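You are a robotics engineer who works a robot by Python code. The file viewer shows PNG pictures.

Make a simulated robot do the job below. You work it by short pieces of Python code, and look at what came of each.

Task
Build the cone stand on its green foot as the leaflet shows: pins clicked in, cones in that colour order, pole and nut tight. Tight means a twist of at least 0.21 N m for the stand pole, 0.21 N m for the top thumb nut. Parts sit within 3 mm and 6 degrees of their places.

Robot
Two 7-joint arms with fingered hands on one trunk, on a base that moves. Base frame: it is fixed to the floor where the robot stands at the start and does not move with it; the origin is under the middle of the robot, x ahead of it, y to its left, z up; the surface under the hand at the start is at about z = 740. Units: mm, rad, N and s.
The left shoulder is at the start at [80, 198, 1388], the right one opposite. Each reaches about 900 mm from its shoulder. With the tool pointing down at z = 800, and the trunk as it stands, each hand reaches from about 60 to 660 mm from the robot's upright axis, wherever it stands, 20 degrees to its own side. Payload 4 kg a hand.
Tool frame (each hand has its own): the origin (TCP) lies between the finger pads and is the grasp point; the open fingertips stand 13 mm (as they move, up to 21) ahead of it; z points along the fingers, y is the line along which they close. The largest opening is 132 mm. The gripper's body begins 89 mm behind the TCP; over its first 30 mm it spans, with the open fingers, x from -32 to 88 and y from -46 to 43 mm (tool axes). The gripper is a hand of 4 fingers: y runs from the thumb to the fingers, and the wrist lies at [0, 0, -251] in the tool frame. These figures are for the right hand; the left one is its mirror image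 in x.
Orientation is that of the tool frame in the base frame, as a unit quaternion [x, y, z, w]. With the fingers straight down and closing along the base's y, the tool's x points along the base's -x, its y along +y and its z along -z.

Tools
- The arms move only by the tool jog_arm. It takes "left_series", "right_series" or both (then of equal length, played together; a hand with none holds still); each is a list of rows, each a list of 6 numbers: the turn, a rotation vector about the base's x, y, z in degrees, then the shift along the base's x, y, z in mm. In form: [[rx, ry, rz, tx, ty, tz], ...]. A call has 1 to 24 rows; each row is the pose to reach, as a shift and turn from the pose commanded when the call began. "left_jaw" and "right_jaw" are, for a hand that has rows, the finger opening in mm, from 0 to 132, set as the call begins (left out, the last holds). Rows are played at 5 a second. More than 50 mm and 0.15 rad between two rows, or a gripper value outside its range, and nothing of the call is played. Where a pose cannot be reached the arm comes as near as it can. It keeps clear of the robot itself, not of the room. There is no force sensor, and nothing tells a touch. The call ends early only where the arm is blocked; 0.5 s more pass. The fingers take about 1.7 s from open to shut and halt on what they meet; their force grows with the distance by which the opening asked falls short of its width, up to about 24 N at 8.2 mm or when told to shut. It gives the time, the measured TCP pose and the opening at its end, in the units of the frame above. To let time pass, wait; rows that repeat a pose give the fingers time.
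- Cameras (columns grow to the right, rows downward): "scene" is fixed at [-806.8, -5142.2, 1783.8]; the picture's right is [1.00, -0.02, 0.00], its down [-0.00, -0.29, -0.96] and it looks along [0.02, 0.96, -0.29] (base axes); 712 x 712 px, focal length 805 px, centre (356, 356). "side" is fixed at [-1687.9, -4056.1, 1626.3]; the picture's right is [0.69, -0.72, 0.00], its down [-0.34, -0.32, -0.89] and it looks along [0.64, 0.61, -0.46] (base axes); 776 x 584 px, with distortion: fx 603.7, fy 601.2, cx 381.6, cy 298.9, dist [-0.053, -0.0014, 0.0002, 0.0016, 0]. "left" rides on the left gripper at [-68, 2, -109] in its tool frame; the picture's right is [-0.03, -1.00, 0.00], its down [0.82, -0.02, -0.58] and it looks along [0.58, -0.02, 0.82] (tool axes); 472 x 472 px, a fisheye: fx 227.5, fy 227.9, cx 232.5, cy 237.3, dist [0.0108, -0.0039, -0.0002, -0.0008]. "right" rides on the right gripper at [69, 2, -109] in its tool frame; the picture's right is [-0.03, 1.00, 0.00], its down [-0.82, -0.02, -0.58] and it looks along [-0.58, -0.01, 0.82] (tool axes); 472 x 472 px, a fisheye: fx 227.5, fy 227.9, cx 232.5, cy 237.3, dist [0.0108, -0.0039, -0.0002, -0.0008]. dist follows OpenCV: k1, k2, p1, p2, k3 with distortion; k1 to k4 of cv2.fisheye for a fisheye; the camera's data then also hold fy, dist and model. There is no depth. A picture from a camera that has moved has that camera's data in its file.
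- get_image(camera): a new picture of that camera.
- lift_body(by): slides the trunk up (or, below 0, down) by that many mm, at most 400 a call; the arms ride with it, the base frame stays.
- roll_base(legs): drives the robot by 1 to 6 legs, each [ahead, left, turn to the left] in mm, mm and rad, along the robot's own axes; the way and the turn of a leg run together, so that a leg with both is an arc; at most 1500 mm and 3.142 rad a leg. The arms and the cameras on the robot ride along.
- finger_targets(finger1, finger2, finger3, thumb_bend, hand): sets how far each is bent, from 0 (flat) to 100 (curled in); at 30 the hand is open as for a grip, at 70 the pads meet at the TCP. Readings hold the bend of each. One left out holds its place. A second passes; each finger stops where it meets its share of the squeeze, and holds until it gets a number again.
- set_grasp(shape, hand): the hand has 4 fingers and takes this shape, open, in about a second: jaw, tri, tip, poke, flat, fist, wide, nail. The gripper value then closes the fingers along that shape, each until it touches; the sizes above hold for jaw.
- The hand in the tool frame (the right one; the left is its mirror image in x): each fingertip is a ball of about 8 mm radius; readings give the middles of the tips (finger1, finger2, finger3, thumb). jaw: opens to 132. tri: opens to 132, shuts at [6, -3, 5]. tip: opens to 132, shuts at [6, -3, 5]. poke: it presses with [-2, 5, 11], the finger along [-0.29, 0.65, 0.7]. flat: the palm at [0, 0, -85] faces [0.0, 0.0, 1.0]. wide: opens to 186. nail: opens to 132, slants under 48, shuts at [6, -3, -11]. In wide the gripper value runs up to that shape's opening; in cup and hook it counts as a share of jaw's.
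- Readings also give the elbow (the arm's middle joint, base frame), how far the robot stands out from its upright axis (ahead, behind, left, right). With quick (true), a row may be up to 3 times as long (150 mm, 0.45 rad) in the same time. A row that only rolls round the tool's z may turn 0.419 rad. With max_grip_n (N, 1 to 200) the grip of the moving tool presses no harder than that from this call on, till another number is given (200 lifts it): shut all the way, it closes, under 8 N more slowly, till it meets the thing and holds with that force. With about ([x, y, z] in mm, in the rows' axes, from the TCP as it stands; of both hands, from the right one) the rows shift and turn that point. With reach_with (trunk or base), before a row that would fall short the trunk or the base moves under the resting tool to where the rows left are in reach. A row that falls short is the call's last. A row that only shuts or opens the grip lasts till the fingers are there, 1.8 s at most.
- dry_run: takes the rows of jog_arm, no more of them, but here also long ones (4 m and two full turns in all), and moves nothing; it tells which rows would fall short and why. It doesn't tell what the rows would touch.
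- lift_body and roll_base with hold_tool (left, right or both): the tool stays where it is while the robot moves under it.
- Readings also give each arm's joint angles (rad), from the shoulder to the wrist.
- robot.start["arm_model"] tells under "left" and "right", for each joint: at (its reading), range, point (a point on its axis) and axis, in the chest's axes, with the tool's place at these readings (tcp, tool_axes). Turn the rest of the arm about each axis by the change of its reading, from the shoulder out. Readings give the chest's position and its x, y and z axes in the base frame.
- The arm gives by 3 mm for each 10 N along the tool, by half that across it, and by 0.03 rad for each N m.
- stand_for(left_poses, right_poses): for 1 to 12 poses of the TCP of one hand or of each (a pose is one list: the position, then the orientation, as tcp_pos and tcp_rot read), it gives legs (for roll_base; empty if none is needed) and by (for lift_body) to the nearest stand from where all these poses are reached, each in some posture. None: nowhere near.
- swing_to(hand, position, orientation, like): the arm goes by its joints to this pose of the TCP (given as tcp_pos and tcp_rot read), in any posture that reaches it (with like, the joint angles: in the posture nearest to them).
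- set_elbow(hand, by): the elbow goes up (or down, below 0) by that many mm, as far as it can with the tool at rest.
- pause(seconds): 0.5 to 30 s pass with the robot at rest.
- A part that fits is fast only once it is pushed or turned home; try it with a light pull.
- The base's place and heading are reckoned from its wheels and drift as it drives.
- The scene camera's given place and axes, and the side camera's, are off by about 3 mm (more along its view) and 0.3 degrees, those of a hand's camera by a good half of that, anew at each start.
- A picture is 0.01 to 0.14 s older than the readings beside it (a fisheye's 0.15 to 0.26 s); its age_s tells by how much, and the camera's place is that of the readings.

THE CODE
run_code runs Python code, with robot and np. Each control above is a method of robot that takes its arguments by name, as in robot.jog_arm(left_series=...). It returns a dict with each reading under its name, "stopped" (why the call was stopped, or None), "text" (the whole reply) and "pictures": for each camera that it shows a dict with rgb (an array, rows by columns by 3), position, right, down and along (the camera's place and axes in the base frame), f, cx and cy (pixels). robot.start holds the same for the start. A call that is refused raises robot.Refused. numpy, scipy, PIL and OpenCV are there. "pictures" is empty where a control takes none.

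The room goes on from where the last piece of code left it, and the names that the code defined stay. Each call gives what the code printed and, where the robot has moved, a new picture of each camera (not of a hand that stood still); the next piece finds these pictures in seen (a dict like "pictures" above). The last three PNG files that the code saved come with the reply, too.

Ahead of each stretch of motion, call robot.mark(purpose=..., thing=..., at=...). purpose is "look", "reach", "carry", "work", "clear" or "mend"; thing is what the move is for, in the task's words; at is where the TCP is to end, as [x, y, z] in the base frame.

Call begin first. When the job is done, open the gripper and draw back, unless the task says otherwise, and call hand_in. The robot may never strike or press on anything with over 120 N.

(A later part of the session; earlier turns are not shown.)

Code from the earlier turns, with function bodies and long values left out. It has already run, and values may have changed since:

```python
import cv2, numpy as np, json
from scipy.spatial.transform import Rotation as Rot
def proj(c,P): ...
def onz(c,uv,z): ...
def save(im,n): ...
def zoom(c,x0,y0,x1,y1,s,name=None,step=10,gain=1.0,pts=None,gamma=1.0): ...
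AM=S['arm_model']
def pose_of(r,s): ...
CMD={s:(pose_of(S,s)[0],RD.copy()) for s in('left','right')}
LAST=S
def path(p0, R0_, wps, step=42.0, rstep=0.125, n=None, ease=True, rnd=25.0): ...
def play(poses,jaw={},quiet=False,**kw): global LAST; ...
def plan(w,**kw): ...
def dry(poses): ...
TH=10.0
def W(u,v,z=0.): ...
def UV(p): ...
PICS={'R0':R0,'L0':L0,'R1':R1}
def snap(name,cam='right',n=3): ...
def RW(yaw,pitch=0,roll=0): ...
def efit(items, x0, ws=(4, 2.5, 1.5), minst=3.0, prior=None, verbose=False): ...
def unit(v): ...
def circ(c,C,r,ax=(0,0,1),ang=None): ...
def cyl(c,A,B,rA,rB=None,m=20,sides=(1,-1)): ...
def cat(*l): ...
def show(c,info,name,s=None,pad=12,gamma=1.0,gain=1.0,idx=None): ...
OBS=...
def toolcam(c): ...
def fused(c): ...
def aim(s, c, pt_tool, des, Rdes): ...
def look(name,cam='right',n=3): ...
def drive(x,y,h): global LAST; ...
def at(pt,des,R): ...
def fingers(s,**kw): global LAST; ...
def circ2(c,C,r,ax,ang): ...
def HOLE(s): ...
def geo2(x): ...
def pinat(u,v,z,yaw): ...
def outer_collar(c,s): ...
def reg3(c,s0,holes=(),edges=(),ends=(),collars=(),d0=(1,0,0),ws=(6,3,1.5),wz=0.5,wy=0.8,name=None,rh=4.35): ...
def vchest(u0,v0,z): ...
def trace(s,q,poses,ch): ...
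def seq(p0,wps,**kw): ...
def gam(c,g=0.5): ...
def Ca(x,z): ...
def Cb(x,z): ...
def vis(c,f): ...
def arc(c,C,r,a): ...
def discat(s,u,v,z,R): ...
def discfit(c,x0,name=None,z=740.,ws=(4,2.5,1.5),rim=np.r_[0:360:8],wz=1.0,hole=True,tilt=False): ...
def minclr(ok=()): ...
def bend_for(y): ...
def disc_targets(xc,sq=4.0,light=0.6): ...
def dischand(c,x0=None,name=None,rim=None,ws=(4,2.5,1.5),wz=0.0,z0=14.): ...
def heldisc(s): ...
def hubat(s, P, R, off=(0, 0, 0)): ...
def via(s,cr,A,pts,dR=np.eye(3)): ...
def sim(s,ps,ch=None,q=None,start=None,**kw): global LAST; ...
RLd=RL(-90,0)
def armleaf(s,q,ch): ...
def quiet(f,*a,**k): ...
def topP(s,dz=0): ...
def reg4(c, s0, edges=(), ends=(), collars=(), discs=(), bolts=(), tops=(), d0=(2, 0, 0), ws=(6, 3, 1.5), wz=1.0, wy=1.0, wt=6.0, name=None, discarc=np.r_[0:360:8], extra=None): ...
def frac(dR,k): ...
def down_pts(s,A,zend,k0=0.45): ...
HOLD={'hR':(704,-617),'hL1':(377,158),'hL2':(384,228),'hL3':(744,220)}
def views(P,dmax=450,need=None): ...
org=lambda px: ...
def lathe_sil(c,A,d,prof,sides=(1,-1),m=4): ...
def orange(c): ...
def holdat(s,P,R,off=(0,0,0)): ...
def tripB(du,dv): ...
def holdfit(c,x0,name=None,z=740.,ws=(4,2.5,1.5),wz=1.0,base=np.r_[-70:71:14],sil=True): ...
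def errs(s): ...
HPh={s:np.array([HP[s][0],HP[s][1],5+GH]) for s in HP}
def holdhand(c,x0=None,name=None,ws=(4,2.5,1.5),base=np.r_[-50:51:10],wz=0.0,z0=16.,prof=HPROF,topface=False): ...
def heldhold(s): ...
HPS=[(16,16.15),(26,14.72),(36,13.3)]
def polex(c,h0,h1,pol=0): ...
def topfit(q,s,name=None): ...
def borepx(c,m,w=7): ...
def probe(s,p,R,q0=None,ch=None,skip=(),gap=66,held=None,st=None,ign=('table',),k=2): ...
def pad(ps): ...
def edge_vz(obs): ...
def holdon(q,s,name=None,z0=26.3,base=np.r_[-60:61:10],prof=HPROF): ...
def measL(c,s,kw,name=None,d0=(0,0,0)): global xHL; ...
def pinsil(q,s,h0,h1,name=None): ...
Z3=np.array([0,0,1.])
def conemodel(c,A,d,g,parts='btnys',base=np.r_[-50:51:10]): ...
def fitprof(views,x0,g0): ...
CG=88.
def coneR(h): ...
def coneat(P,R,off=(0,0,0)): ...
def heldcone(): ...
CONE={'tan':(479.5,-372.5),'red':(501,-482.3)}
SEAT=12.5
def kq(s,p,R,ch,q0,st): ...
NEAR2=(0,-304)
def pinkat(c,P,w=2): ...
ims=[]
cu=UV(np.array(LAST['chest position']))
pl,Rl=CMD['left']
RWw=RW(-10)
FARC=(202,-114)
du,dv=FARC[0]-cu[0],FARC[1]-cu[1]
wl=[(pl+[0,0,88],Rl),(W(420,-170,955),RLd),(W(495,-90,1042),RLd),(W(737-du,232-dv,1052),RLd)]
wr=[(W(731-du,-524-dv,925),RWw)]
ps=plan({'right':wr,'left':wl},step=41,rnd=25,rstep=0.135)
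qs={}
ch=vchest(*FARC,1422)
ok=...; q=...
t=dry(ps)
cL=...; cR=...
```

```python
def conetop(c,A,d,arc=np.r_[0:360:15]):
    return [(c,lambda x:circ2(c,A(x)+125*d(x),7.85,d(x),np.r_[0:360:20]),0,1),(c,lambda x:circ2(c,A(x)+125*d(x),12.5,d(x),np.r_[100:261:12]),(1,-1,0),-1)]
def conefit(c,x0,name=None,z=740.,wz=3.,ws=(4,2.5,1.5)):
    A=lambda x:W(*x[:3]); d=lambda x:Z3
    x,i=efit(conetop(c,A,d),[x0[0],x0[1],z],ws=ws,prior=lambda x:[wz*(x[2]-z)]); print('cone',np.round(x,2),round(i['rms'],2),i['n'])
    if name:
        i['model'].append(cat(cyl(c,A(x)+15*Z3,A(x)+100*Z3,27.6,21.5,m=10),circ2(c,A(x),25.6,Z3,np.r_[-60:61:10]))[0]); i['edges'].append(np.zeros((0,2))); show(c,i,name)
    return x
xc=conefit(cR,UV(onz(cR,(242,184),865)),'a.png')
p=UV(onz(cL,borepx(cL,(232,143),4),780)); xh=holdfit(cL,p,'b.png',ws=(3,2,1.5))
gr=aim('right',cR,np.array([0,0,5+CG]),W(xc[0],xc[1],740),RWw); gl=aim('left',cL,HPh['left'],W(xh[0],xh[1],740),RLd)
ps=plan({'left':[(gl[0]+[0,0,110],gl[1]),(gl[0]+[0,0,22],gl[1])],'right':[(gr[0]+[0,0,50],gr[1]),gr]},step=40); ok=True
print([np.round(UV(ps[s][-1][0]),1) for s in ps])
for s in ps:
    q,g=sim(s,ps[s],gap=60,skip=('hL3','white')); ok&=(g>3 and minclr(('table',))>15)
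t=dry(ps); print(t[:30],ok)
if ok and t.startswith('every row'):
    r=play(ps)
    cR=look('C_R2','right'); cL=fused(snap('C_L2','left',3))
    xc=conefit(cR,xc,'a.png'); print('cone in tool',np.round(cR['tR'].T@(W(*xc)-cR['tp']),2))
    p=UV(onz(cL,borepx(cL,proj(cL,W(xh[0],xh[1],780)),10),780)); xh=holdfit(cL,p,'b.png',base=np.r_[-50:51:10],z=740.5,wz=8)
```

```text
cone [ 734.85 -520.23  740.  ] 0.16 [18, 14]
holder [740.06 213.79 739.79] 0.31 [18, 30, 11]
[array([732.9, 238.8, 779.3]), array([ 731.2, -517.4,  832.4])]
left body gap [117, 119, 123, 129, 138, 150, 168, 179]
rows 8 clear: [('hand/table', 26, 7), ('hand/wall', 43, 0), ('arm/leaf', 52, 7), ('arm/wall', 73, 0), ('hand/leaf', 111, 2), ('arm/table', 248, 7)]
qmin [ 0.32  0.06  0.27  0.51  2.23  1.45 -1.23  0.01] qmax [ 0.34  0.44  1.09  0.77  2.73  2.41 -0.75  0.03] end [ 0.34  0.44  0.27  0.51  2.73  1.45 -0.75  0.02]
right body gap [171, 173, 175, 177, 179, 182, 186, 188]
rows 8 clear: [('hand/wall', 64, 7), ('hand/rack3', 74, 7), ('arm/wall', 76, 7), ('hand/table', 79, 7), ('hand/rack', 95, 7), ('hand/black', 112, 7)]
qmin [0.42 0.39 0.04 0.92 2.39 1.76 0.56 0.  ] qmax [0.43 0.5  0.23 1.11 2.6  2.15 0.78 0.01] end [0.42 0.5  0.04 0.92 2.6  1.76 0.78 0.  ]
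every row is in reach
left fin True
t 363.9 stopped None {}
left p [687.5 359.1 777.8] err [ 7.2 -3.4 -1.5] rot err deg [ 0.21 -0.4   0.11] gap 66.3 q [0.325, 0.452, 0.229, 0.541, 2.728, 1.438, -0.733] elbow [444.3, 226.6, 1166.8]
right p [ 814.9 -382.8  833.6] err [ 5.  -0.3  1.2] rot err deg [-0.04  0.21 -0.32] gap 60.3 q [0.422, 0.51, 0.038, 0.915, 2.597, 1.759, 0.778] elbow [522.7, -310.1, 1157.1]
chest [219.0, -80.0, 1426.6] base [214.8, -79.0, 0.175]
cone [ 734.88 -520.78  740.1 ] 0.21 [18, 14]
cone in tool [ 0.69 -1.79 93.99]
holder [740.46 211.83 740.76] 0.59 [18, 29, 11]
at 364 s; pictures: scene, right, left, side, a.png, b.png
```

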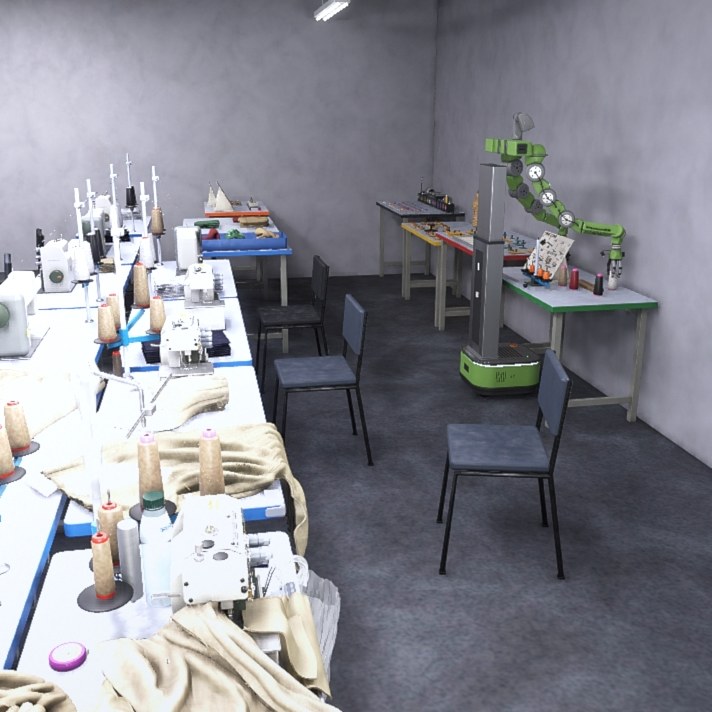

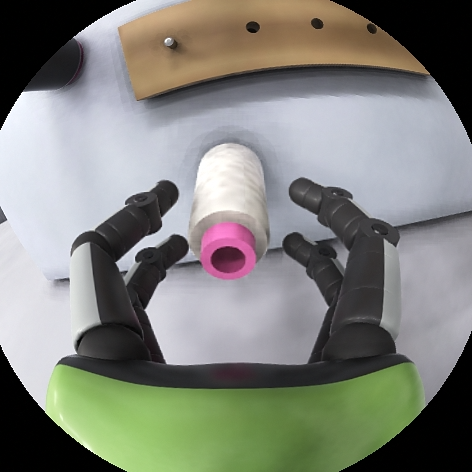

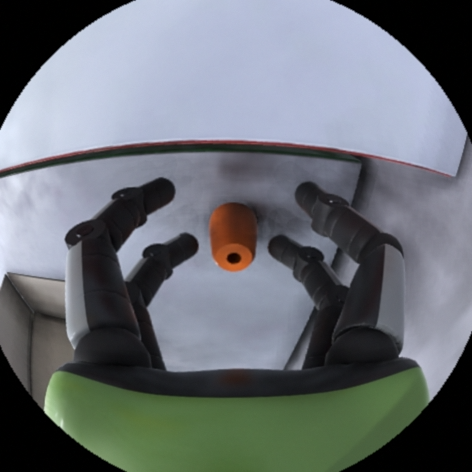

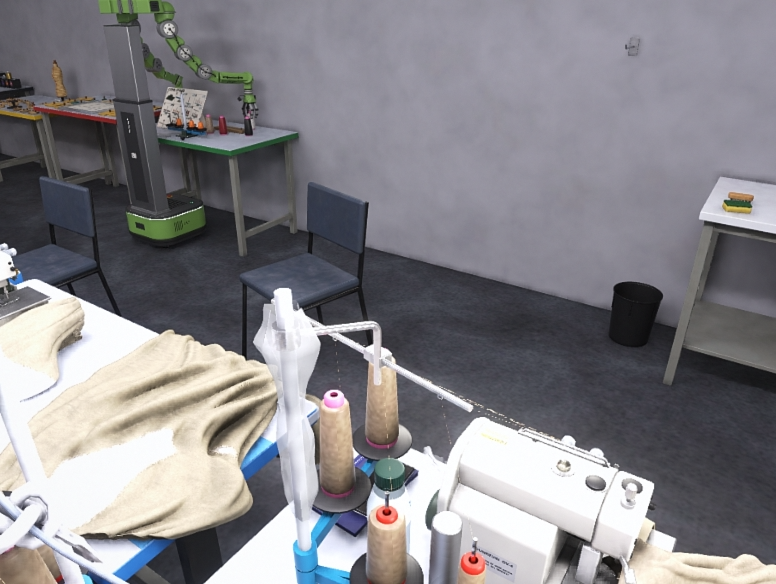

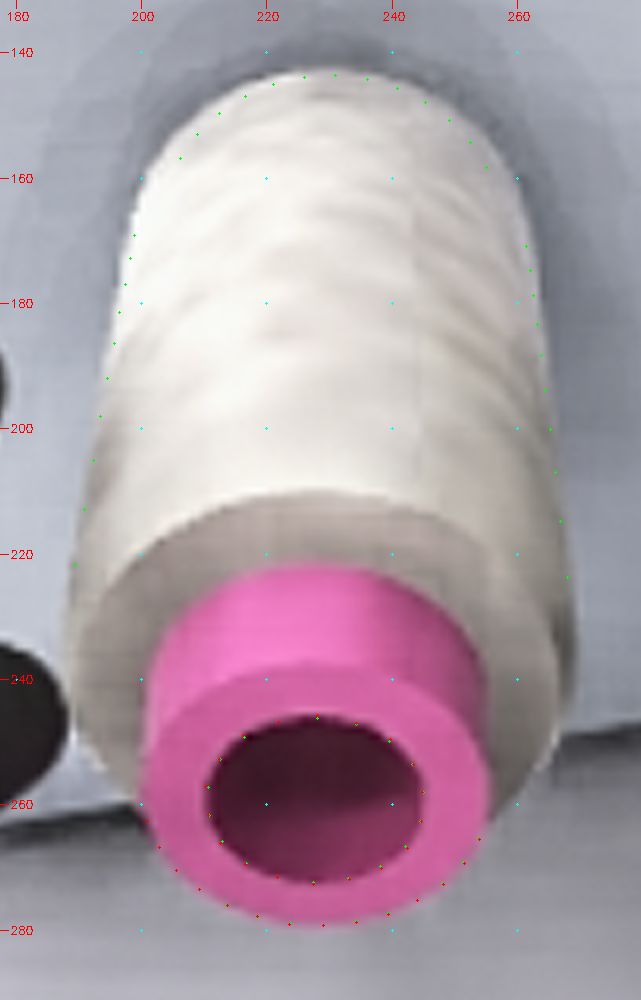

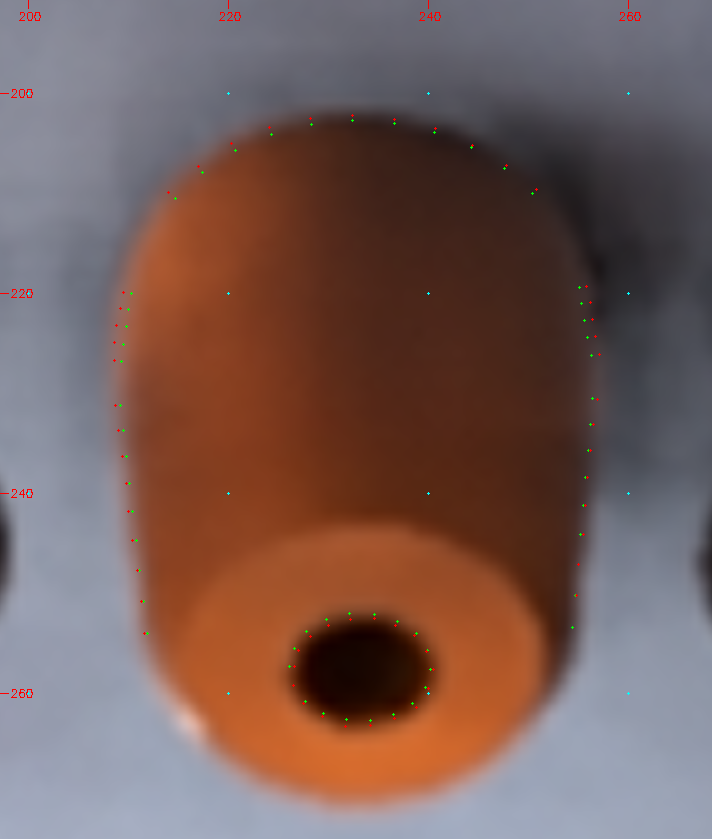

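```python
CC={'right':np.array([-0.2,1.3,5+CG]),'left':np.array([0.9,-0.8,5+CG])}
gr=aim('right',cR,CC['right'],W(*xc),RWw); gl=aim('left',cL,HPh['left']+[0.3,0,0.3],W(*xh),RLd)
print(UV(gl[0]-CMD['left'][0]),UV(gr[0]-CMD['right'][0]))
r=play(plan({'left':[gl],'right':[gr]},step=12))
cR=look('C_R3','right'); cL=fused(snap('C_L3','left',3))
xc=conefit(cR,xc); eR=cR['tR'].T@(W(*xc)-cR['tp'])-CC['right']; xh2=holdfit(cL,xh,base=np.r_[-50:51:10],z=740.5,wz=8)
e=cL['tR'].T@(W(*xh2)-cL['tp'])-HPh['left']; print('off',np.round(e,2),np.round(eR,2))
def conehand(c,x0=None,name=None,ws=(4,2.5,1.5),ch=None,pol=0,hs=((12,55),),basearc=np.r_[-40:41:8],wz=0.0):
    g=toolcam(c); s=c['side']
    A=lambda x:np.array(x[:3]); d=lambda x:unit([x[3],x[4],-57.3])
    it=conetop(g,A,d)
    for h0,h1 in hs: it.append((g,(lambda h0,h1:lambda x:cyl(g,A(x)+h0*d(x),A(x)+h1*d(x),coneR(h0),coneR(h1),m=10))(h0,h1),ch,pol))
    if len(basearc): it.append((g,lambda x:circ2(g,A(x)+9.5*d(x),27.9,d(x),basearc),ch,pol))
    if x0 is None: x0=list(CC[s])+[0,0]
    x,i=efit(it,x0,ws=ws,minst=2.0,prior=lambda x:[.02*x[3],.02*x[4],wz*(x[2]-x0[2])]); print('cone in tool',np.round(x,2).tolist(),'rms',round(i['rms'],2),i['n'])
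    if name: show(g,i,name,s=6)
    return c['tp']+c['tR']@A(x),c['tR']@d(x),x
A,d,xC0=conehand(cR)
if abs(e[0])<1.6 and abs(e[1])<2.5 and abs(e[2])<2 and np.hypot(*eR[:2])<2.5:
    fingers('left',finger2=62.5,finger3=62.5)
    fingers('right',finger1=62.5,finger2=62.5,finger3=62.5,thumb_bend=62.5)
    cL=fused(snap('C_L4','left',3)); A,d,xHL=holdhand(cL,prof=HPS)
    cR=fused(snap('C_R4','right',3)); A,d,xC=conehand(cR,name='a.png')
```

```text
[  0.1312641   -2.17755587 -20.64295547] [-1.58441536 -2.91178475 -0.98740721]
t 366.0 stopped None {}
left p [687.6 356.8 757.7] err [ 6.8 -3.6 -1. ] rot err deg [ 0.37 -0.06  0.12] gap 66.3 q [0.319, 0.579, 0.094, 0.44, 2.768, 1.314, -0.681] elbow [459.5, 233.7, 1177.1]
right p [ 813.4 -387.2  831.8] err [ 4.5 -1.5  0.4] rot err deg [-0.07  0.31 -0.46] gap 60.3 q [0.429, 0.513, 0.035, 0.909, 2.601, 1.751, 0.775] elbow [521.5, -311.5, 1157.0]
chest [219.1, -80.0, 1426.5] base [214.8, -79.0, 0.175]
cone [ 732.91 -520.78  740.01] 0.15 [18, 14]
holder [740.43 213.02 740.55] 0.45 [18, 29, 11]
off [ 0.08 -0.83  0.54] [ 0.94  0.24 -1.05]
cone in tool [1.03, 1.43, 91.36, 0.19, 0.02] rms 0.42 [18, 14, 20, 11]
t 367.7 tips [[-18.1, 40.8, 5.2], [17.3, 21.9, 4.8], [18.4, -21.8, 6.2], [-17.5, -41.6, 5.1]] [50.0, 62.0, 61.0, 50.0] None
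t 369.0 tips [[17.7, 20.5, 5.2], [-18.0, 21.0, 5.5], [-18.5, -20.2, 6.3], [17.9, -21.8, 6.1]] [62.0, 62.0, 62.0, 62.0] None
holder in tool [19.81, -0.53, 16.85, 1.29, -0.26] rms 0.26 [18, 20, 11, 11]
cone in tool [0.88, 1.4, 91.43, 0.11, -0.07] rms 0.37 [18, 14, 13, 11]
at 369 s; pictures: scene, right, left, side, a.png
```

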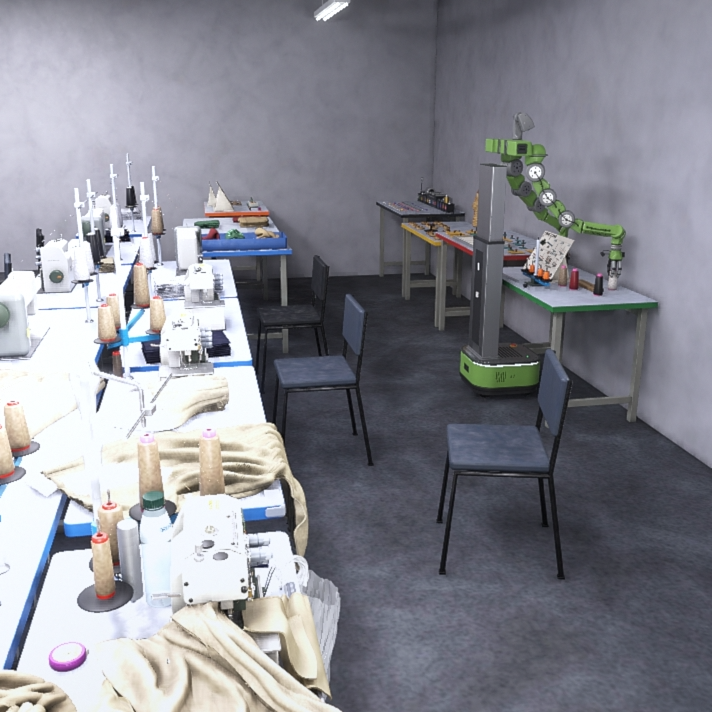

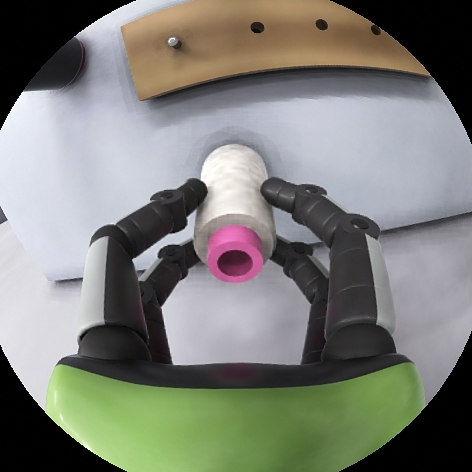

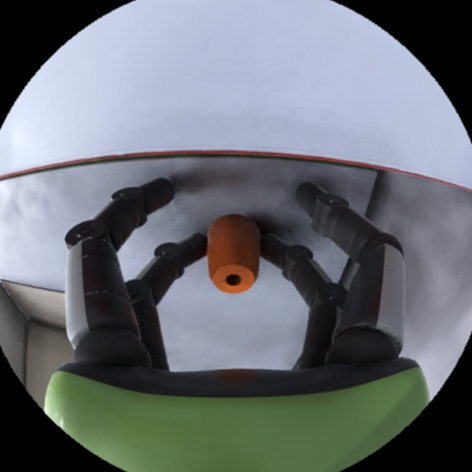

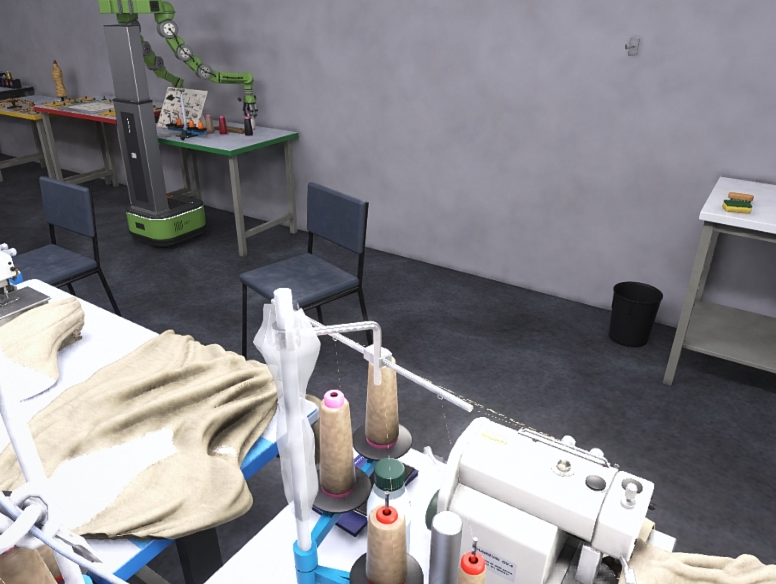

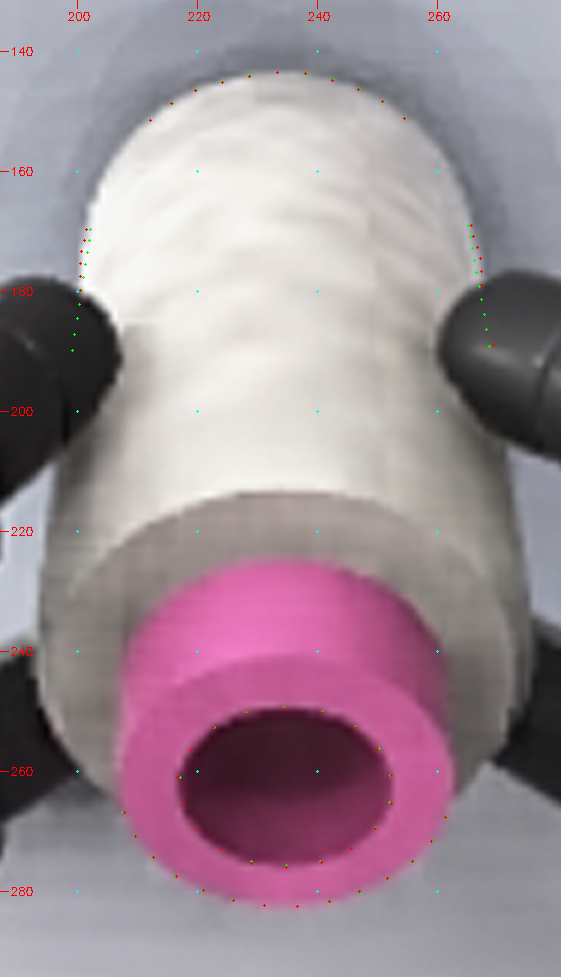

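```python
del OBS['hL3'],OBS['white']
pr,Rr=CMD['right']; pl,Rl=CMD['left']
cu=UV(np.array(LAST['chest position'])); du,dv=NEAR2[0]-cu[0],NEAR2[1]-cu[1]
wl=[(pl+W(0,-2,45),Rl),(W(730,215,1057),Rl)]; wr=[(pr+[0,0,40],Rr),(W(715,-500,985),RW(-40))]
ps=plan({'left':wl,'right':wr},step=41); ok=True; qs={}
for s in ps:
    qs[s],g=sim(s,ps[s],gap=40,held=heldcone() if s=='right' else heldhold(s)); ok&=(g>3 and minclr(('table',))>12)
for t in(0.25,0.5,0.75,1.0):
    ch=vchest(cu[0]+t*du,cu[1]+t*dv,1422)
    for s in ps:
        p,R=ps[s][-1]; p=p+W(t*du,t*dv,0); print(t,s,probe(s,p,R,q0=qs[s],ch=ch,st=(p,R),gap=40,k=3,held=heldcone() if s=='right' else heldhold(s))); ok&=minclr()>12
t=dry(ps); print(t[:30],ok)
if ok and t.startswith('every row'):
    robot.mark(purpose='carry',thing='fourth orange holder to the outer left pin, white cone to the inner left pin',at=(HOLE(155)+[0,0,125]).tolist())
    r=play(ps)
    cR=fused(snap('C_R5','right',2)); A,d,xC=conehand(cR,xC,hs=((12,35),))
    if not r['stopped'] and r['left_tcp_pos'][2]>1050 and abs(xC[2]-91.4)<3:
        b=W(*NEAR2); drive(b[0],b[1],np.radians(TH))
        print([np.round(UV(pose_of(LAST,s)[0]),1) for s in('left','right')])
```

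```text
left body gap [180, 159, 144, 133, 124, 118, 114, 111, 111]
rows 9 clear: [('held/table', 5, 0), ('hand/table', 12, 0), ('hand/wall', 44, 0), ('arm/leaf', 50, 0), ('arm/wall', 72, 0), ('held/wall', 99, 0)]
qmin [ 0.29  0.02  0.23  0.54  2.15  1.46 -1.29  0.01] qmax [ 0.33  0.45  1.2   0.81  2.72  2.51 -0.75  0.04] end [ 0.29  0.02  1.2   0.7   2.15  2.51 -1.29  0.01]
right body gap [183, 177, 171, 167, 163, 159, 156, 152, 151]
rows 9 clear: [('held/table', 3, 0), ('held/rack3', 56, 1), ('hand/wall', 66, 0), ('hand/rack3', 75, 0), ('arm/wall', 78, 0), ('held/rack', 81, 1)]
qmin [0.4  0.26 0.07 0.97 2.13 1.82 0.7  0.01] qmax [0.43 0.47 0.43 1.26 2.57 2.54 0.85 0.02] end [0.4  0.26 0.43 1.26 2.13 2.54 0.85 0.01]
0.25 left e0 g111 j6 2.53 j7 -1.30 hand/leaf 72 held/leaf 89 hand/wall 97
0.25 right e0 g150 j6 2.56 j7 0.83 held/black 91 held/rack3 117 arm/pole 120
0.5 left e0 g111 j6 2.53 j7 -1.30 hand/leaf 38 held/leaf 45 hand/wall 147
0.5 right e0 g150 j6 2.56 j7 0.83 held/black 35 hand/black 107 held/red 108
0.75 left e0 g111 j6 2.53 j7 -1.30 held/leaf 27 hand/leaf 40 hand/wall 198
0.75 right e0 g150 j6 2.56 j7 0.83 held/black 26 hand/black 106 held/red 119
1.0 left e0 g111 j6 2.53 j7 -1.30 hand/leaf 43 held/leaf 53 hand/wall 248
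1.0 right e0 g150 j6 2.56 j7 0.83 held/black 32 hand/black 106 held/red 154
every row is in reach
left fin True
t 371.9 stopped None {}
left p [ 687.7  334.4 1056.5] err [ 6.1 -4.1 -0.5] rot err deg [ 0.06 -0.25  0.21] gap 66.2 q [0.279, 0.03, 1.168, 0.737, 2.15, 2.512, -1.267] elbow [416.0, 204.2, 1234.4]
right p [ 795.3 -369.9  988.2] err [ 4.3 -1.7  3.2] rot err deg [-0.03 -0.11 -0.02] gap 27.1 q [0.403, 0.311, 0.325, 1.325, 2.112, 2.559, 0.833] elbow [500.5, -303.8, 1156.3]
chest [220.1, -79.5, 1430.0] base [214.8, -79.0, 0.175]
cone in tool [16.24, 1.55, 55.57, -15.11, 0.35] rms 0.12 [0, 0, 3, 3]
at 372 s; pictures: scene, right, left, side
```

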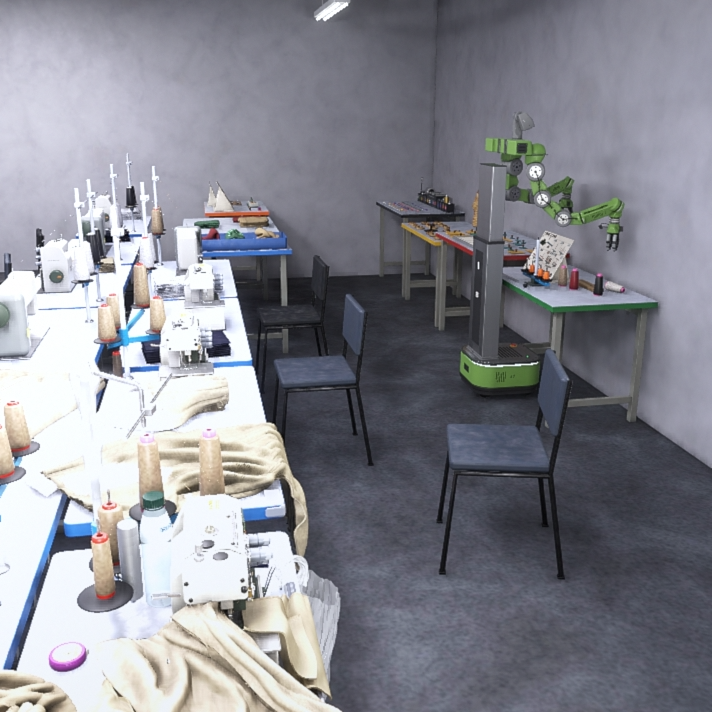

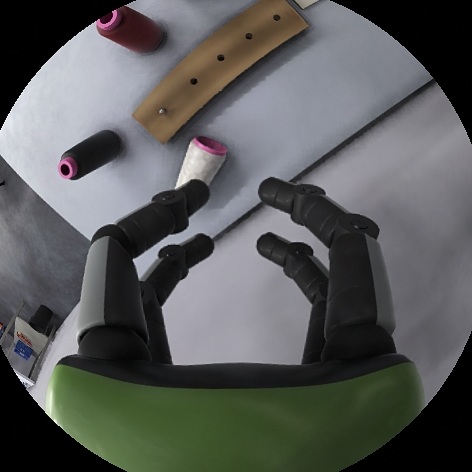

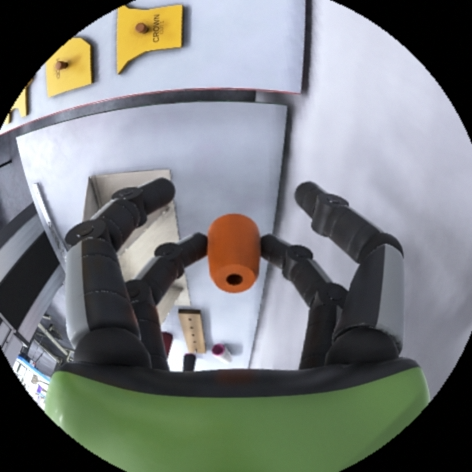

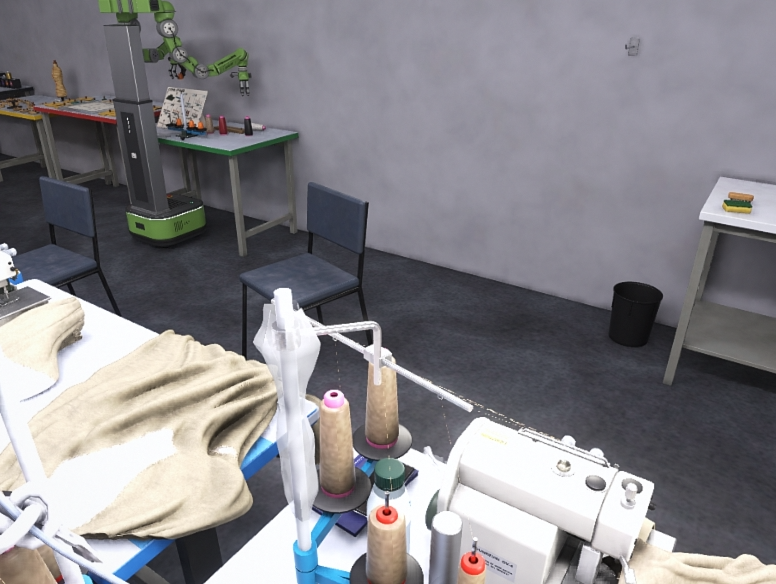

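```python
a=fused(snap('F_R1','right',1)); t0=a['rd']['time']
import time
b=robot.get_image(camera='right'); print(b.get('time'), b['text'][:80])
a0=fused(PICS['C_R5'])
save(np.hstack([zoom(a0,120,100,280,260,5,step=20),zoom(a,120,100,280,260,5,step=20)]),'a.png')
print(LAST['right_fingertips'],LAST['right_bend'])
```

```text
None taken
[[17.7, 20.5, 5.2], [-18.1, 21.6, 5.3], [-18.5, -20.2, 6.3], [18.8, -21.0, 4.9]] [62.0, 62.0, 62.0, 62.0]
at 372 s; pictures: a.png
```

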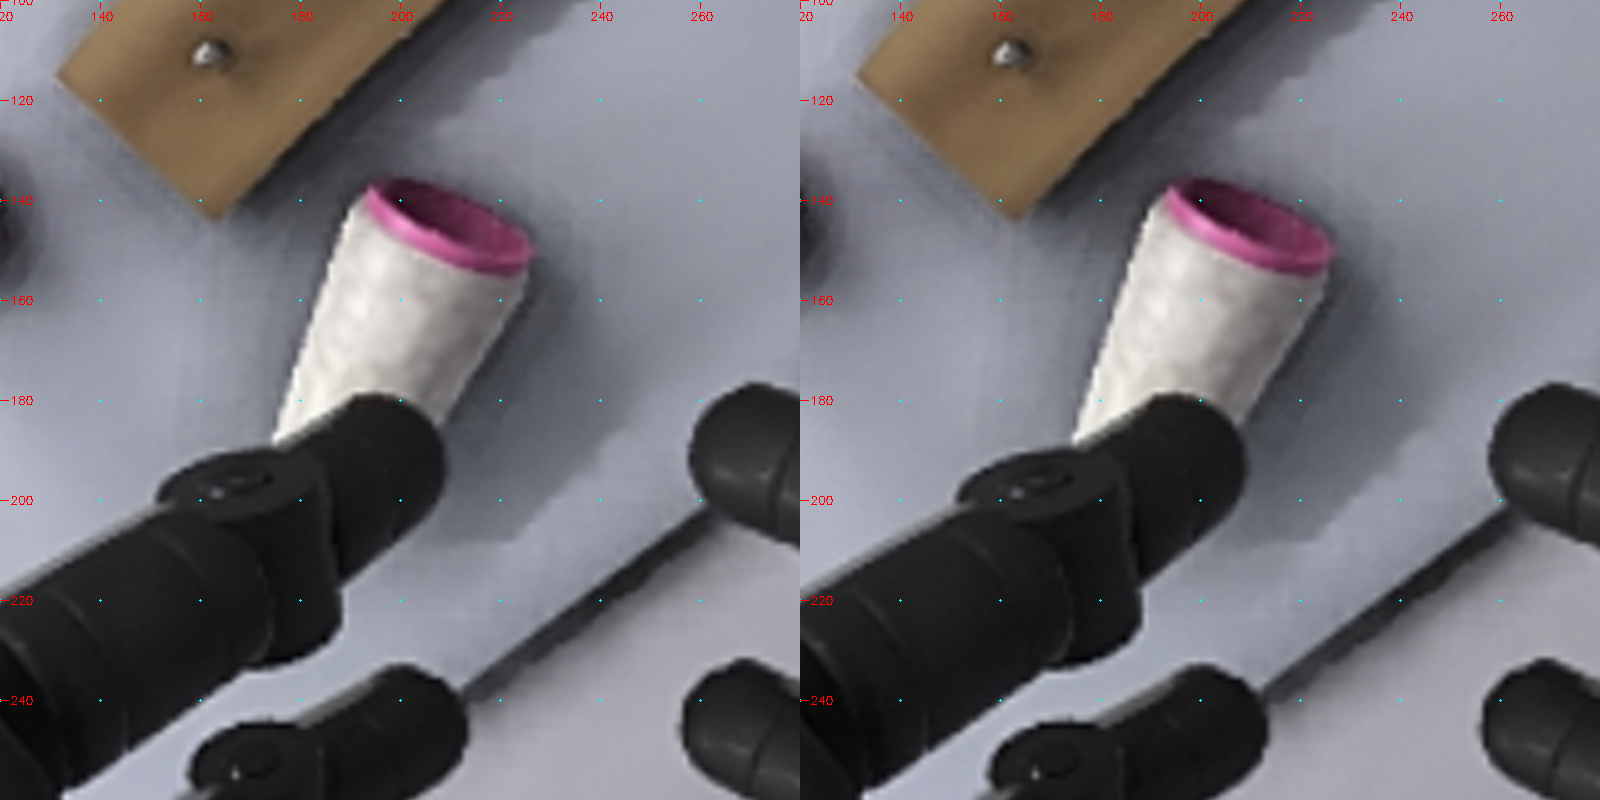

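```python
cR=fused(snap('F_R2','right',3)); cL=fused(snap('F_L2','left',3))
TILT=np.arctan(6.1/85)
def lying(x): 
    d=W(np.cos(np.radians(x[2]))*np.cos(TILT),np.sin(np.radians(x[2]))*np.cos(TILT),-np.sin(TILT)); return W(x[0],x[1],740+28.6+(x[3] if len(x)>3 else 0)),d
b0=UV(onz(cR,(210,145),768.6)); b1=UV(onz(cR,(192,178),765)); print(b0,b1,np.degrees(np.arctan2(*(b1-b0)[1::-1])))
def lyfit(c,x0,name=None,hs=((10,55),),rim=np.r_[100:261:10],wz=1.0,neck=False):
    it=[(c,(lambda h0,h1:lambda x:cyl(c,lying(x)[0]+h0*lying(x)[1],lying(x)[0]+h1*lying(x)[1],coneR(h0),coneR(h1),m=14))(h0,h1),None,-1) for h0,h1 in hs]
    if len(rim): it.append((c,lambda x:circ2(c,lying(x)[0],25.6,lying(x)[1],rim),(1,-1,0),-1))
    x,i=efit(it,list(x0[:3])+[0],ws=(4,2.5,1.5),prior=lambda x:[wz*x[3]]); print('lying',np.round(x,2),round(i['rms'],2),i['n'])
    if name: show(c,i,name,pad=25)
    return x
xl=lyfit(cR,(b0[0],b0[1],np.degrees(np.arctan2(*(b1-b0)[1::-1]))),'a.png')
A,d=lying(xl); print(UV(A),UV(A+125*d))
pts=np.vstack([circ2(cL,A,25.6,d,np.r_[0:360:30])[0],circ2(cL,A+125*d,12.5,d,np.r_[0:360:45])[0]])
sc=robot.get_image(camera='scene')['pictures']['scene']
save(np.hstack([zoom(cL,190,325,250,375,10,pts=pts),zoom(sc,580,260,640,310,10,pts=proj(sc,np.array([A,A+125*d])))]),'b.png')
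print(np.round(AM['right']['range'],2).tolist())
for m in((277,445),(370,462),(358,425),(285,418)): print(m,np.round(UV(onz(sc,m,0))))
```

```text
[ 699.16289053 -527.32984796  768.6       ] [ 718.16148582 -584.75290693  765.        ] -71.69304401521333
lying [ 6.9815e+02 -5.2526e+02 -6.8510e+01  5.4000e-01] 0.27 [28, 17]
[ 698.15197616 -525.25869648  769.13703519] [ 743.82255692 -641.27222551  760.18945815]
[[-1.87, 1.87], [-1.15, 2.16], [-0.45, 1.66], [0.03, 2.57], [-2.86, 2.86], [-2.86, 2.86], [-3.0, 3.0]]
(277, 445) [-1333.  -771.     0.]
(370, 462) [ -871. -1091.    -0.]
(358, 425) [-833. -564.   -0.]
(285, 418) [-1246.  -369.     0.]
at 372 s; pictures: a.png, b.png
```

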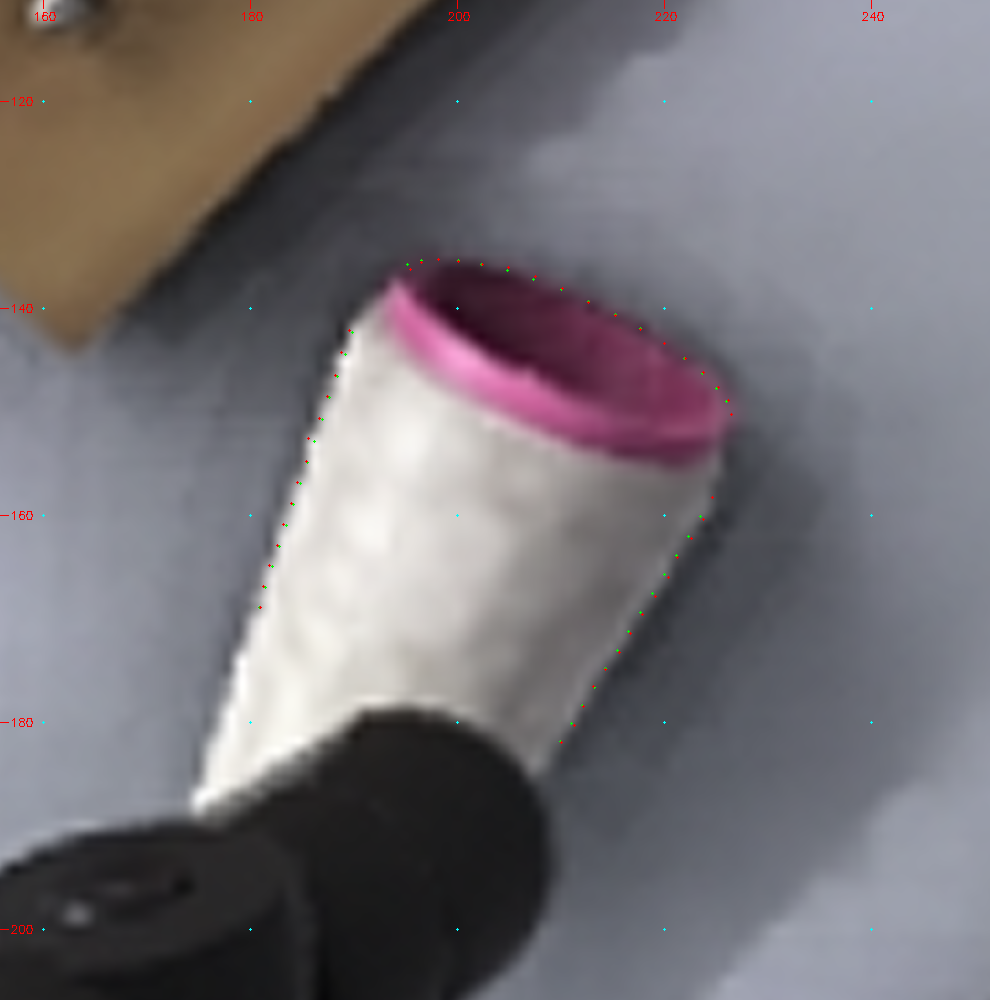

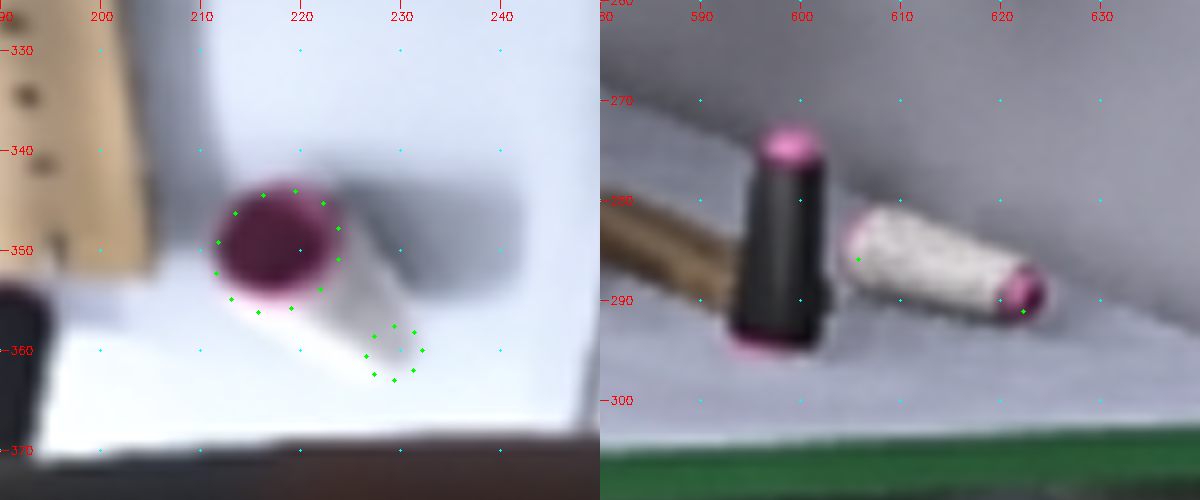

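```python
A_,d_=lying(xl); H0=66.
def pickpose(phi,rho,A=None,d=None,az=None):
    A=A_ if A is None else A; d=d_ if d is None else d; az=xl[2] if az is None else az
    R=Rot.from_rotvec(np.radians(rho)*d).as_matrix()@RW(az,-phi); return at(np.array([0,1.3,5.]),A+H0*d,R)
def heldw(phi):
    t=np.radians(94.1-phi); dt=np.array([-np.sin(t),0,-np.cos(t)]); c=np.array([0,1.3,5.]); e=np.cross(dt,[0,1,0])
    return np.array([(*(c+(h-H0)*dt),coneR(h)) for h in(28,50,72,95)]+[(*(c+(113-H0)*dt),13)]+[(*(c+(8-H0)*dt+19*np.cos(a)*e+19*np.sin(a)*np.array([0,1,0])),8.5) for a in np.radians(np.arange(0,360,30))]),dt
cu=UV(np.array(LAST['chest position']))
print('pick')
for v0 in(-304,-400,-480):
    ch=vchest(204,v0,1428); st=(CMD['right'][0]+W(0,v0-cu[1],0),CMD['right'][1])
    for phi,rho in((20,0),(35,0),(35,15),(45,15),(55,15),(45,-15)):
        p,R=pickpose(phi,rho); print(v0,phi,rho,np.round(UV(p-251*R[:,2])),probe('right',p,R,ch=ch,st=st,gap=72,k=3,ign=()))
print('place')
OBS['h155']=(334,-147,808,851,17)
for u0,v0 in((0,-304),(-60,-304),(0,-200),(-60,-200)):
    ch=vchest(u0,v0,1428); st=(CMD['right'][0]+W(u0-cu[0],v0-cu[1],0),CMD['right'][1])
    for phi,yaw in((45,-30),(45,-45),(45,-60),(30,-30),(30,-45)):
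        R=RW(yaw,94.1-phi); o=[]
        for P in(topP(65,12),HOLE(65)+[0,0,SEAT]):
            p,_=at(np.array([0,1.3,5.]),P+[0,0,H0],R); o.append(probe('right',p,R,ch=ch,st=st,gap=60,skip=('p65','h65','disc65'),k=2))
        print((u0,v0),phi,yaw,' | '.join(o))
```

```text
pick
-304 20 0 [ 753. -668. 1005.] e20 g215 j6 1.69 j7 1.86 hand/table 10 hand/wall 42 hand/rack3 42
-304 35 0 [ 775. -724.  974.] e62 g219 j6 1.91 j7 1.67 hand/table 6 hand/wall 20 hand/rack3 44
-304 35 15 [ 722. -744.  966.] e84 g200 j6 2.05 j7 1.48 hand/table -5 hand/rack3 43 hand/black 50
-304 45 15 [ 741. -773.  939.] e102 g207 j6 2.17 j7 1.33 hand/table -8 hand/rack3 45 hand/wall 50
-304 55 15 [ 759. -797.  905.] e122 g212 j6 2.26 j7 1.21 hand/table -10 hand/wall 36 hand/rack3 47
-304 45 -15 [ 834. -737.  939.] e99 g234 j6 1.94 j7 1.76 hand/wall -39 hand/table -7 hand/rack3 50
-400 20 0 [ 753. -668. 1005.] e22 g194 j6 1.75 j7 2.04 hand/table 10 hand/wall 42 hand/rack3 42
-400 35 0 [ 775. -724.  974.] e64 g203 j6 1.99 j7 1.82 hand/table 6 hand/wall 20 hand/rack3 44
-400 35 15 [ 722. -744.  966.] e95 g184 j6 2.07 j7 1.67 hand/table -5 hand/rack3 43 hand/black 50
-400 45 15 [ 741. -773.  939.] e112 g194 j6 2.22 j7 1.47 hand/table -8 hand/rack3 45 hand/wall 50
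-400 55 15 [ 759. -797.  905.] e128 g201 j6 2.34 j7 1.30 hand/table -10 hand/wall 36 hand/rack3 47
-400 45 -15 [ 834. -737.  939.] e90 g221 j6 2.05 j7 1.86 hand/wall -39 hand/table -7 arm/wall 45
-480 20 0 [ 753. -668. 1005.] e31 g179 j6 1.75 j7 2.22 hand/table 10 hand/wall 42 hand/rack3 42
-480 35 0 [ 775. -724.  974.] e78 g188 j6 2.01 j7 1.99 hand/table 6 hand/wall 20 hand/rack3 44
-480 35 15 [ 722. -744.  966.] e111 g170 j6 2.03 j7 1.90 hand/table -5 hand/rack3 43 hand/black 50
-480 45 15 [ 741. -773.  939.] e131 g183 j6 2.23 j7 1.64 hand/table -8 hand/rack3 45 hand/wall 50
-480 55 15 [ 759. -797.  905.] e147 g192 j6 2.38 j7 1.41 hand/table -10 hand/wall 36 hand/rack3 47
-480 45 -15 [ 834. -737.  939.] e97 g208 j6 2.12 j7 1.97 hand/wall -39 hand/table -7 arm/wall 37
place
(0, -304) 45 -30 e0 g105 j6 2.47 j7 2.21 hand/pole 10 hand/p155 71 | e0 g105 j6 2.12 j7 2.68 hand/p155 3 hand/pole 10
(0, -304) 45 -45 e0 g106 j6 2.79 j7 2.13 hand/pole 18 hand/p155 73 | e0 g107 j6 2.31 j7 2.74 hand/p155 -2 hand/h155 15
(0, -304) 45 -60 e0 g107 j6 2.86 j7 2.36 hand/pole 29 hand/p155 78 | e0 g108 j6 2.43 j7 2.87 hand/p155 3 hand/h155 21
(0, -304) 30 -30 e0 g102 j6 2.47 j7 2.34 hand/pole 14 hand/p155 65 | e0 g102 j6 2.17 j7 2.84 hand/h155 3 hand/p155 3
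(0, -304) 30 -45 e0 g105 j6 2.82 j7 2.20 hand/pole 22 hand/p155 67 | e0 g104 j6 2.30 j7 2.97 hand/p155 -5 hand/h155 3
(-60, -304) 45 -30 e0 g108 j6 2.25 j7 2.27 hand/pole 10 hand/p155 71 | e0 g108 j6 1.94 j7 2.69 hand/p155 3 hand/pole 10
(-60, -304) 45 -45 e0 g108 j6 2.51 j7 2.29 hand/pole 18 hand/p155 73 | e0 g108 j6 2.12 j7 2.79 hand/p155 -2 hand/h155 15
(-60, -304) 45 -60 e0 g109 j6 2.77 j7 2.29 hand/pole 29 hand/p155 78 | e0 g119 j6 2.21 j7 2.98 hand/p155 3 hand/h155 21
(-60, -304) 30 -30 e0 g107 j6 2.22 j7 2.45 hand/pole 14 hand/p155 65 | e0 g107 j6 1.97 j7 2.90 hand/h155 3 hand/p155 3
(-60, -304) 30 -45 e0 g107 j6 2.50 j7 2.42 hand/pole 22 hand/p155 67 | e7 g111 j6 2.13 j7 3.00 hand/p155 -5 hand/h155 3
(0, -200) 45 -30 e0 g107 j6 2.35 j7 2.22 hand/pole 10 hand/p155 71 | e0 g107 j6 2.04 j7 2.65 hand/p155 3 hand/pole 10
(0, -200) 45 -45 e0 g107 j6 2.69 j7 2.10 hand/pole 18 hand/p155 73 | e0 g108 j6 2.29 j7 2.64 hand/p155 -2 hand/h155 15
(0, -200) 45 -60 e0 g108 j6 2.86 j7 2.20 hand/pole 29 hand/p155 78 | e0 g107 j6 2.51 j7 2.64 hand/p155 3 hand/h155 21
(0, -200) 30 -30 e0 g105 j6 2.39 j7 2.34 hand/pole 14 hand/p155 65 | e0 g104 j6 2.14 j7 2.78 hand/h155 3 hand/p155 3
(0, -200) 30 -45 e0 g106 j6 2.77 j7 2.14 hand/pole 22 hand/p155 67 | e0 g106 j6 2.39 j7 2.73 hand/p155 -5 hand/h155 3
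(-60, -200) 45 -30 e0 g106 j6 2.12 j7 2.24 hand/pole 10 hand/p155 71 | e0 g106 j6 1.84 j7 2.62 hand/p155 3 hand/pole 10
(-60, -200) 45 -45 e0 g106 j6 2.42 j7 2.21 hand/pole 18 hand/p155 73 | e0 g106 j6 2.09 j7 2.66 hand/p155 -2 hand/h155 15
(-60, -200) 45 -60 e0 g105 j6 2.74 j7 2.13 hand/pole 29 hand/p155 78 | e0 g105 j6 2.30 j7 2.70 hand/p155 3 hand/h155 21
(-60, -200) 30 -30 e0 g108 j6 2.10 j7 2.44 hand/pole 14 hand/p155 65 | e0 g108 j6 1.90 j7 2.82 hand/h155 3 hand/p155 3
(-60, -200) 30 -45 e0 g108 j6 2.42 j7 2.34 hand/pole 22 hand/p155 67 | e0 g107 j6 2.15 j7 2.81 hand/p155 -5 hand/h155 3
at 372 s; pictures: none, as the robot has not moved
```

```python
del OBS['h155']
H0=84.
for u0,v0 in((215,-304),(228,-304),(240,-304),(228,-350)):
    ch=vchest(u0,v0,1428); st=(CMD['right'][0]+W(u0-cu[0],v0-cu[1],0),CMD['right'][1])
    for phi in(15,20,25):
        p,R=pickpose(phi,0); print((u0,v0),phi,np.round(UV(p)),probe('right',p,R,ch=ch,st=st,gap=72,k=3,ign=()))
    p,R=CMD['left']; p=p+W(u0-cu[0],v0-cu[1],0); print('   left',probe('left',p,R,ch=ch,st=(p,R),gap=50,k=3,held=heldhold('left')))
print('set down')
ch=vchest(*NEAR2,1428); st=(W(540,-640,915),RW(-68,-20))
for P in((430,-640),(460,-700),(420,-720),(400,-780)):
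    for yaw in(-30,-10,10):
        R=RW(yaw,74.1); p,_=at(np.array([0,1.3,5.]),W(*P,740+H0),R)
        print(P,yaw,probe('right',p,R,ch=ch,st=st,gap=72,k=3,ign=()),'| top',probe('right',*coneat(W(*P,740),RW(yaw)),ch=ch,st=st,gap=72,k=1))
c=fused(PICS['park_R1']); print([np.round(UV(onz(c,m,740))) for m in((235,12),(100,25),(400,35),(432,100))])
```

```text
(215, -304) 15 [ 728. -605.  768.] e5 g215 j6 1.59 j7 1.89 hand/table 10 hand/wall 43 arm/wall 58
(215, -304) 20 [ 728. -605.  768.] e20 g217 j6 1.68 j7 1.83 hand/table 9 hand/wall 35 arm/wall 59
(215, -304) 25 [ 728. -606.  768.] e34 g218 j6 1.75 j7 1.77 hand/table 8 hand/wall 28 hand/rack3 59
   left e0 g110 j6 2.52 j7 -1.30 hand/wall 35 arm/wall 63 held/wall 90
(228, -304) 15 [ 728. -605.  768.] e0 g207 j6 1.63 j7 1.87 hand/table 10 hand/wall 43 arm/wall 55
(228, -304) 20 [ 728. -605.  768.] e13 g214 j6 1.69 j7 1.81 hand/table 9 hand/wall 35 arm/wall 54
(228, -304) 25 [ 728. -606.  768.] e27 g216 j6 1.77 j7 1.75 hand/table 8 hand/wall 28 arm/wall 55
   left e0 g110 j6 2.52 j7 -1.30 hand/wall 22 arm/wall 50 held/wall 77
(240, -304) 15 [ 728. -605.  768.] e0 g196 j6 1.69 j7 1.84 hand/table 10 hand/wall 43 arm/wall 55
(240, -304) 20 [ 728. -605.  768.] e6 g210 j6 1.71 j7 1.79 hand/table 9 hand/wall 35 arm/wall 50
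(240, -304) 25 [ 728. -606.  768.] e20 g213 j6 1.78 j7 1.73 hand/table 8 hand/wall 28 arm/wall 50
   left e0 g110 j6 2.52 j7 -1.30 hand/wall 10 arm/wall 38 held/wall 65
(228, -350) 15 [ 728. -605.  768.] e0 g193 j6 1.68 j7 1.95 hand/table 10 hand/wall 43 arm/wall 55
(228, -350) 20 [ 728. -605.  768.] e11 g203 j6 1.74 j7 1.89 hand/table 9 hand/wall 35 arm/wall 51
(228, -350) 25 [ 728. -606.  768.] e25 g206 j6 1.81 j7 1.82 hand/table 8 hand/wall 28 arm/wall 50
   left e0 g110 j6 2.52 j7 -1.30 hand/wall 22 arm/wall 50 held/wall 77
set down
(430, -640) -30 e53 g3 j6 0.40 j7 3.00 hand/table 30 hand/disc-155 54 hand/h-155 63 | top e0 g116 j6 2.00 j7 1.06 hand/red 72
(430, -640) -10 e0 g24 j6 -0.69 j7 2.61 hand/table 30 hand/disc-155 79 hand/red 91 | top e0 g114 j6 2.00 j7 0.71 hand/red 70
(430, -640) 10 e0 g75 j6 -1.31 j7 2.99 hand/table 30 hand/disc-155 88 hand/black 99 | top e0 g112 j6 1.99 j7 0.37 hand/red 74
(460, -700) -30 e43 g45 j6 0.03 j7 3.00 hand/table 30 hand/black 53 hand/h-155 84 | top e0 g147 j6 1.93 j7 0.99 hand/black 29
(460, -700) -10 e0 g75 j6 -0.78 j7 2.75 hand/table 30 hand/black 66 arm/table 111 | top e0 g145 j6 1.92 j7 0.64 hand/black 47
(460, -700) 10 e0 g126 j6 -1.33 j7 2.98 hand/table 30 hand/black 81 arm/table 111 | top e0 g144 j6 1.92 j7 0.30 hand/black 67
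(420, -720) -30 e1 g38 j6 -0.39 j7 1.99 hand/table 30 hand/black 96 arm/table 112 | top e0 g129 j6 1.97 j7 0.88 hand/black 71
(420, -720) -10 e0 g68 j6 -0.99 j7 2.87 hand/table 30 hand/black 108 arm/table 111 | top e0 g128 j6 1.96 j7 0.54 hand/black 86
(420, -720) 10 e4 g121 j6 -1.50 j7 3.00 hand/table 30 arm/table 107 hand/black 123 | top e0 g126 j6 1.96 j7 0.19 hand/black 106
(400, -780) -30 e0 g57 j6 -0.58 j7 2.55 hand/table 30 arm/table 111 hand/black 138 | top e0 g136 j6 1.93 j7 0.76 hand/black 112
(400, -780) -10 e0 g102 j6 -1.18 j7 2.95 hand/table 30 arm/table 111 hand/black 147 | top e0 g134 j6 1.93 j7 0.41 hand/black 121
(400, -780) 10 e0 g140 j6 -1.61 j7 2.98 hand/table 30 arm/table 111 hand/black 159 | top e0 g132 j6 1.93 j7 0.06 hand/black 138
[array([ 497., -867.,  740.]), array([ 666., -885.,  740.]), array([ 275., -881.,  740.]), array([ 202., -799.,  740.])]
at 372 s; pictures: none, as the robot has not moved
```

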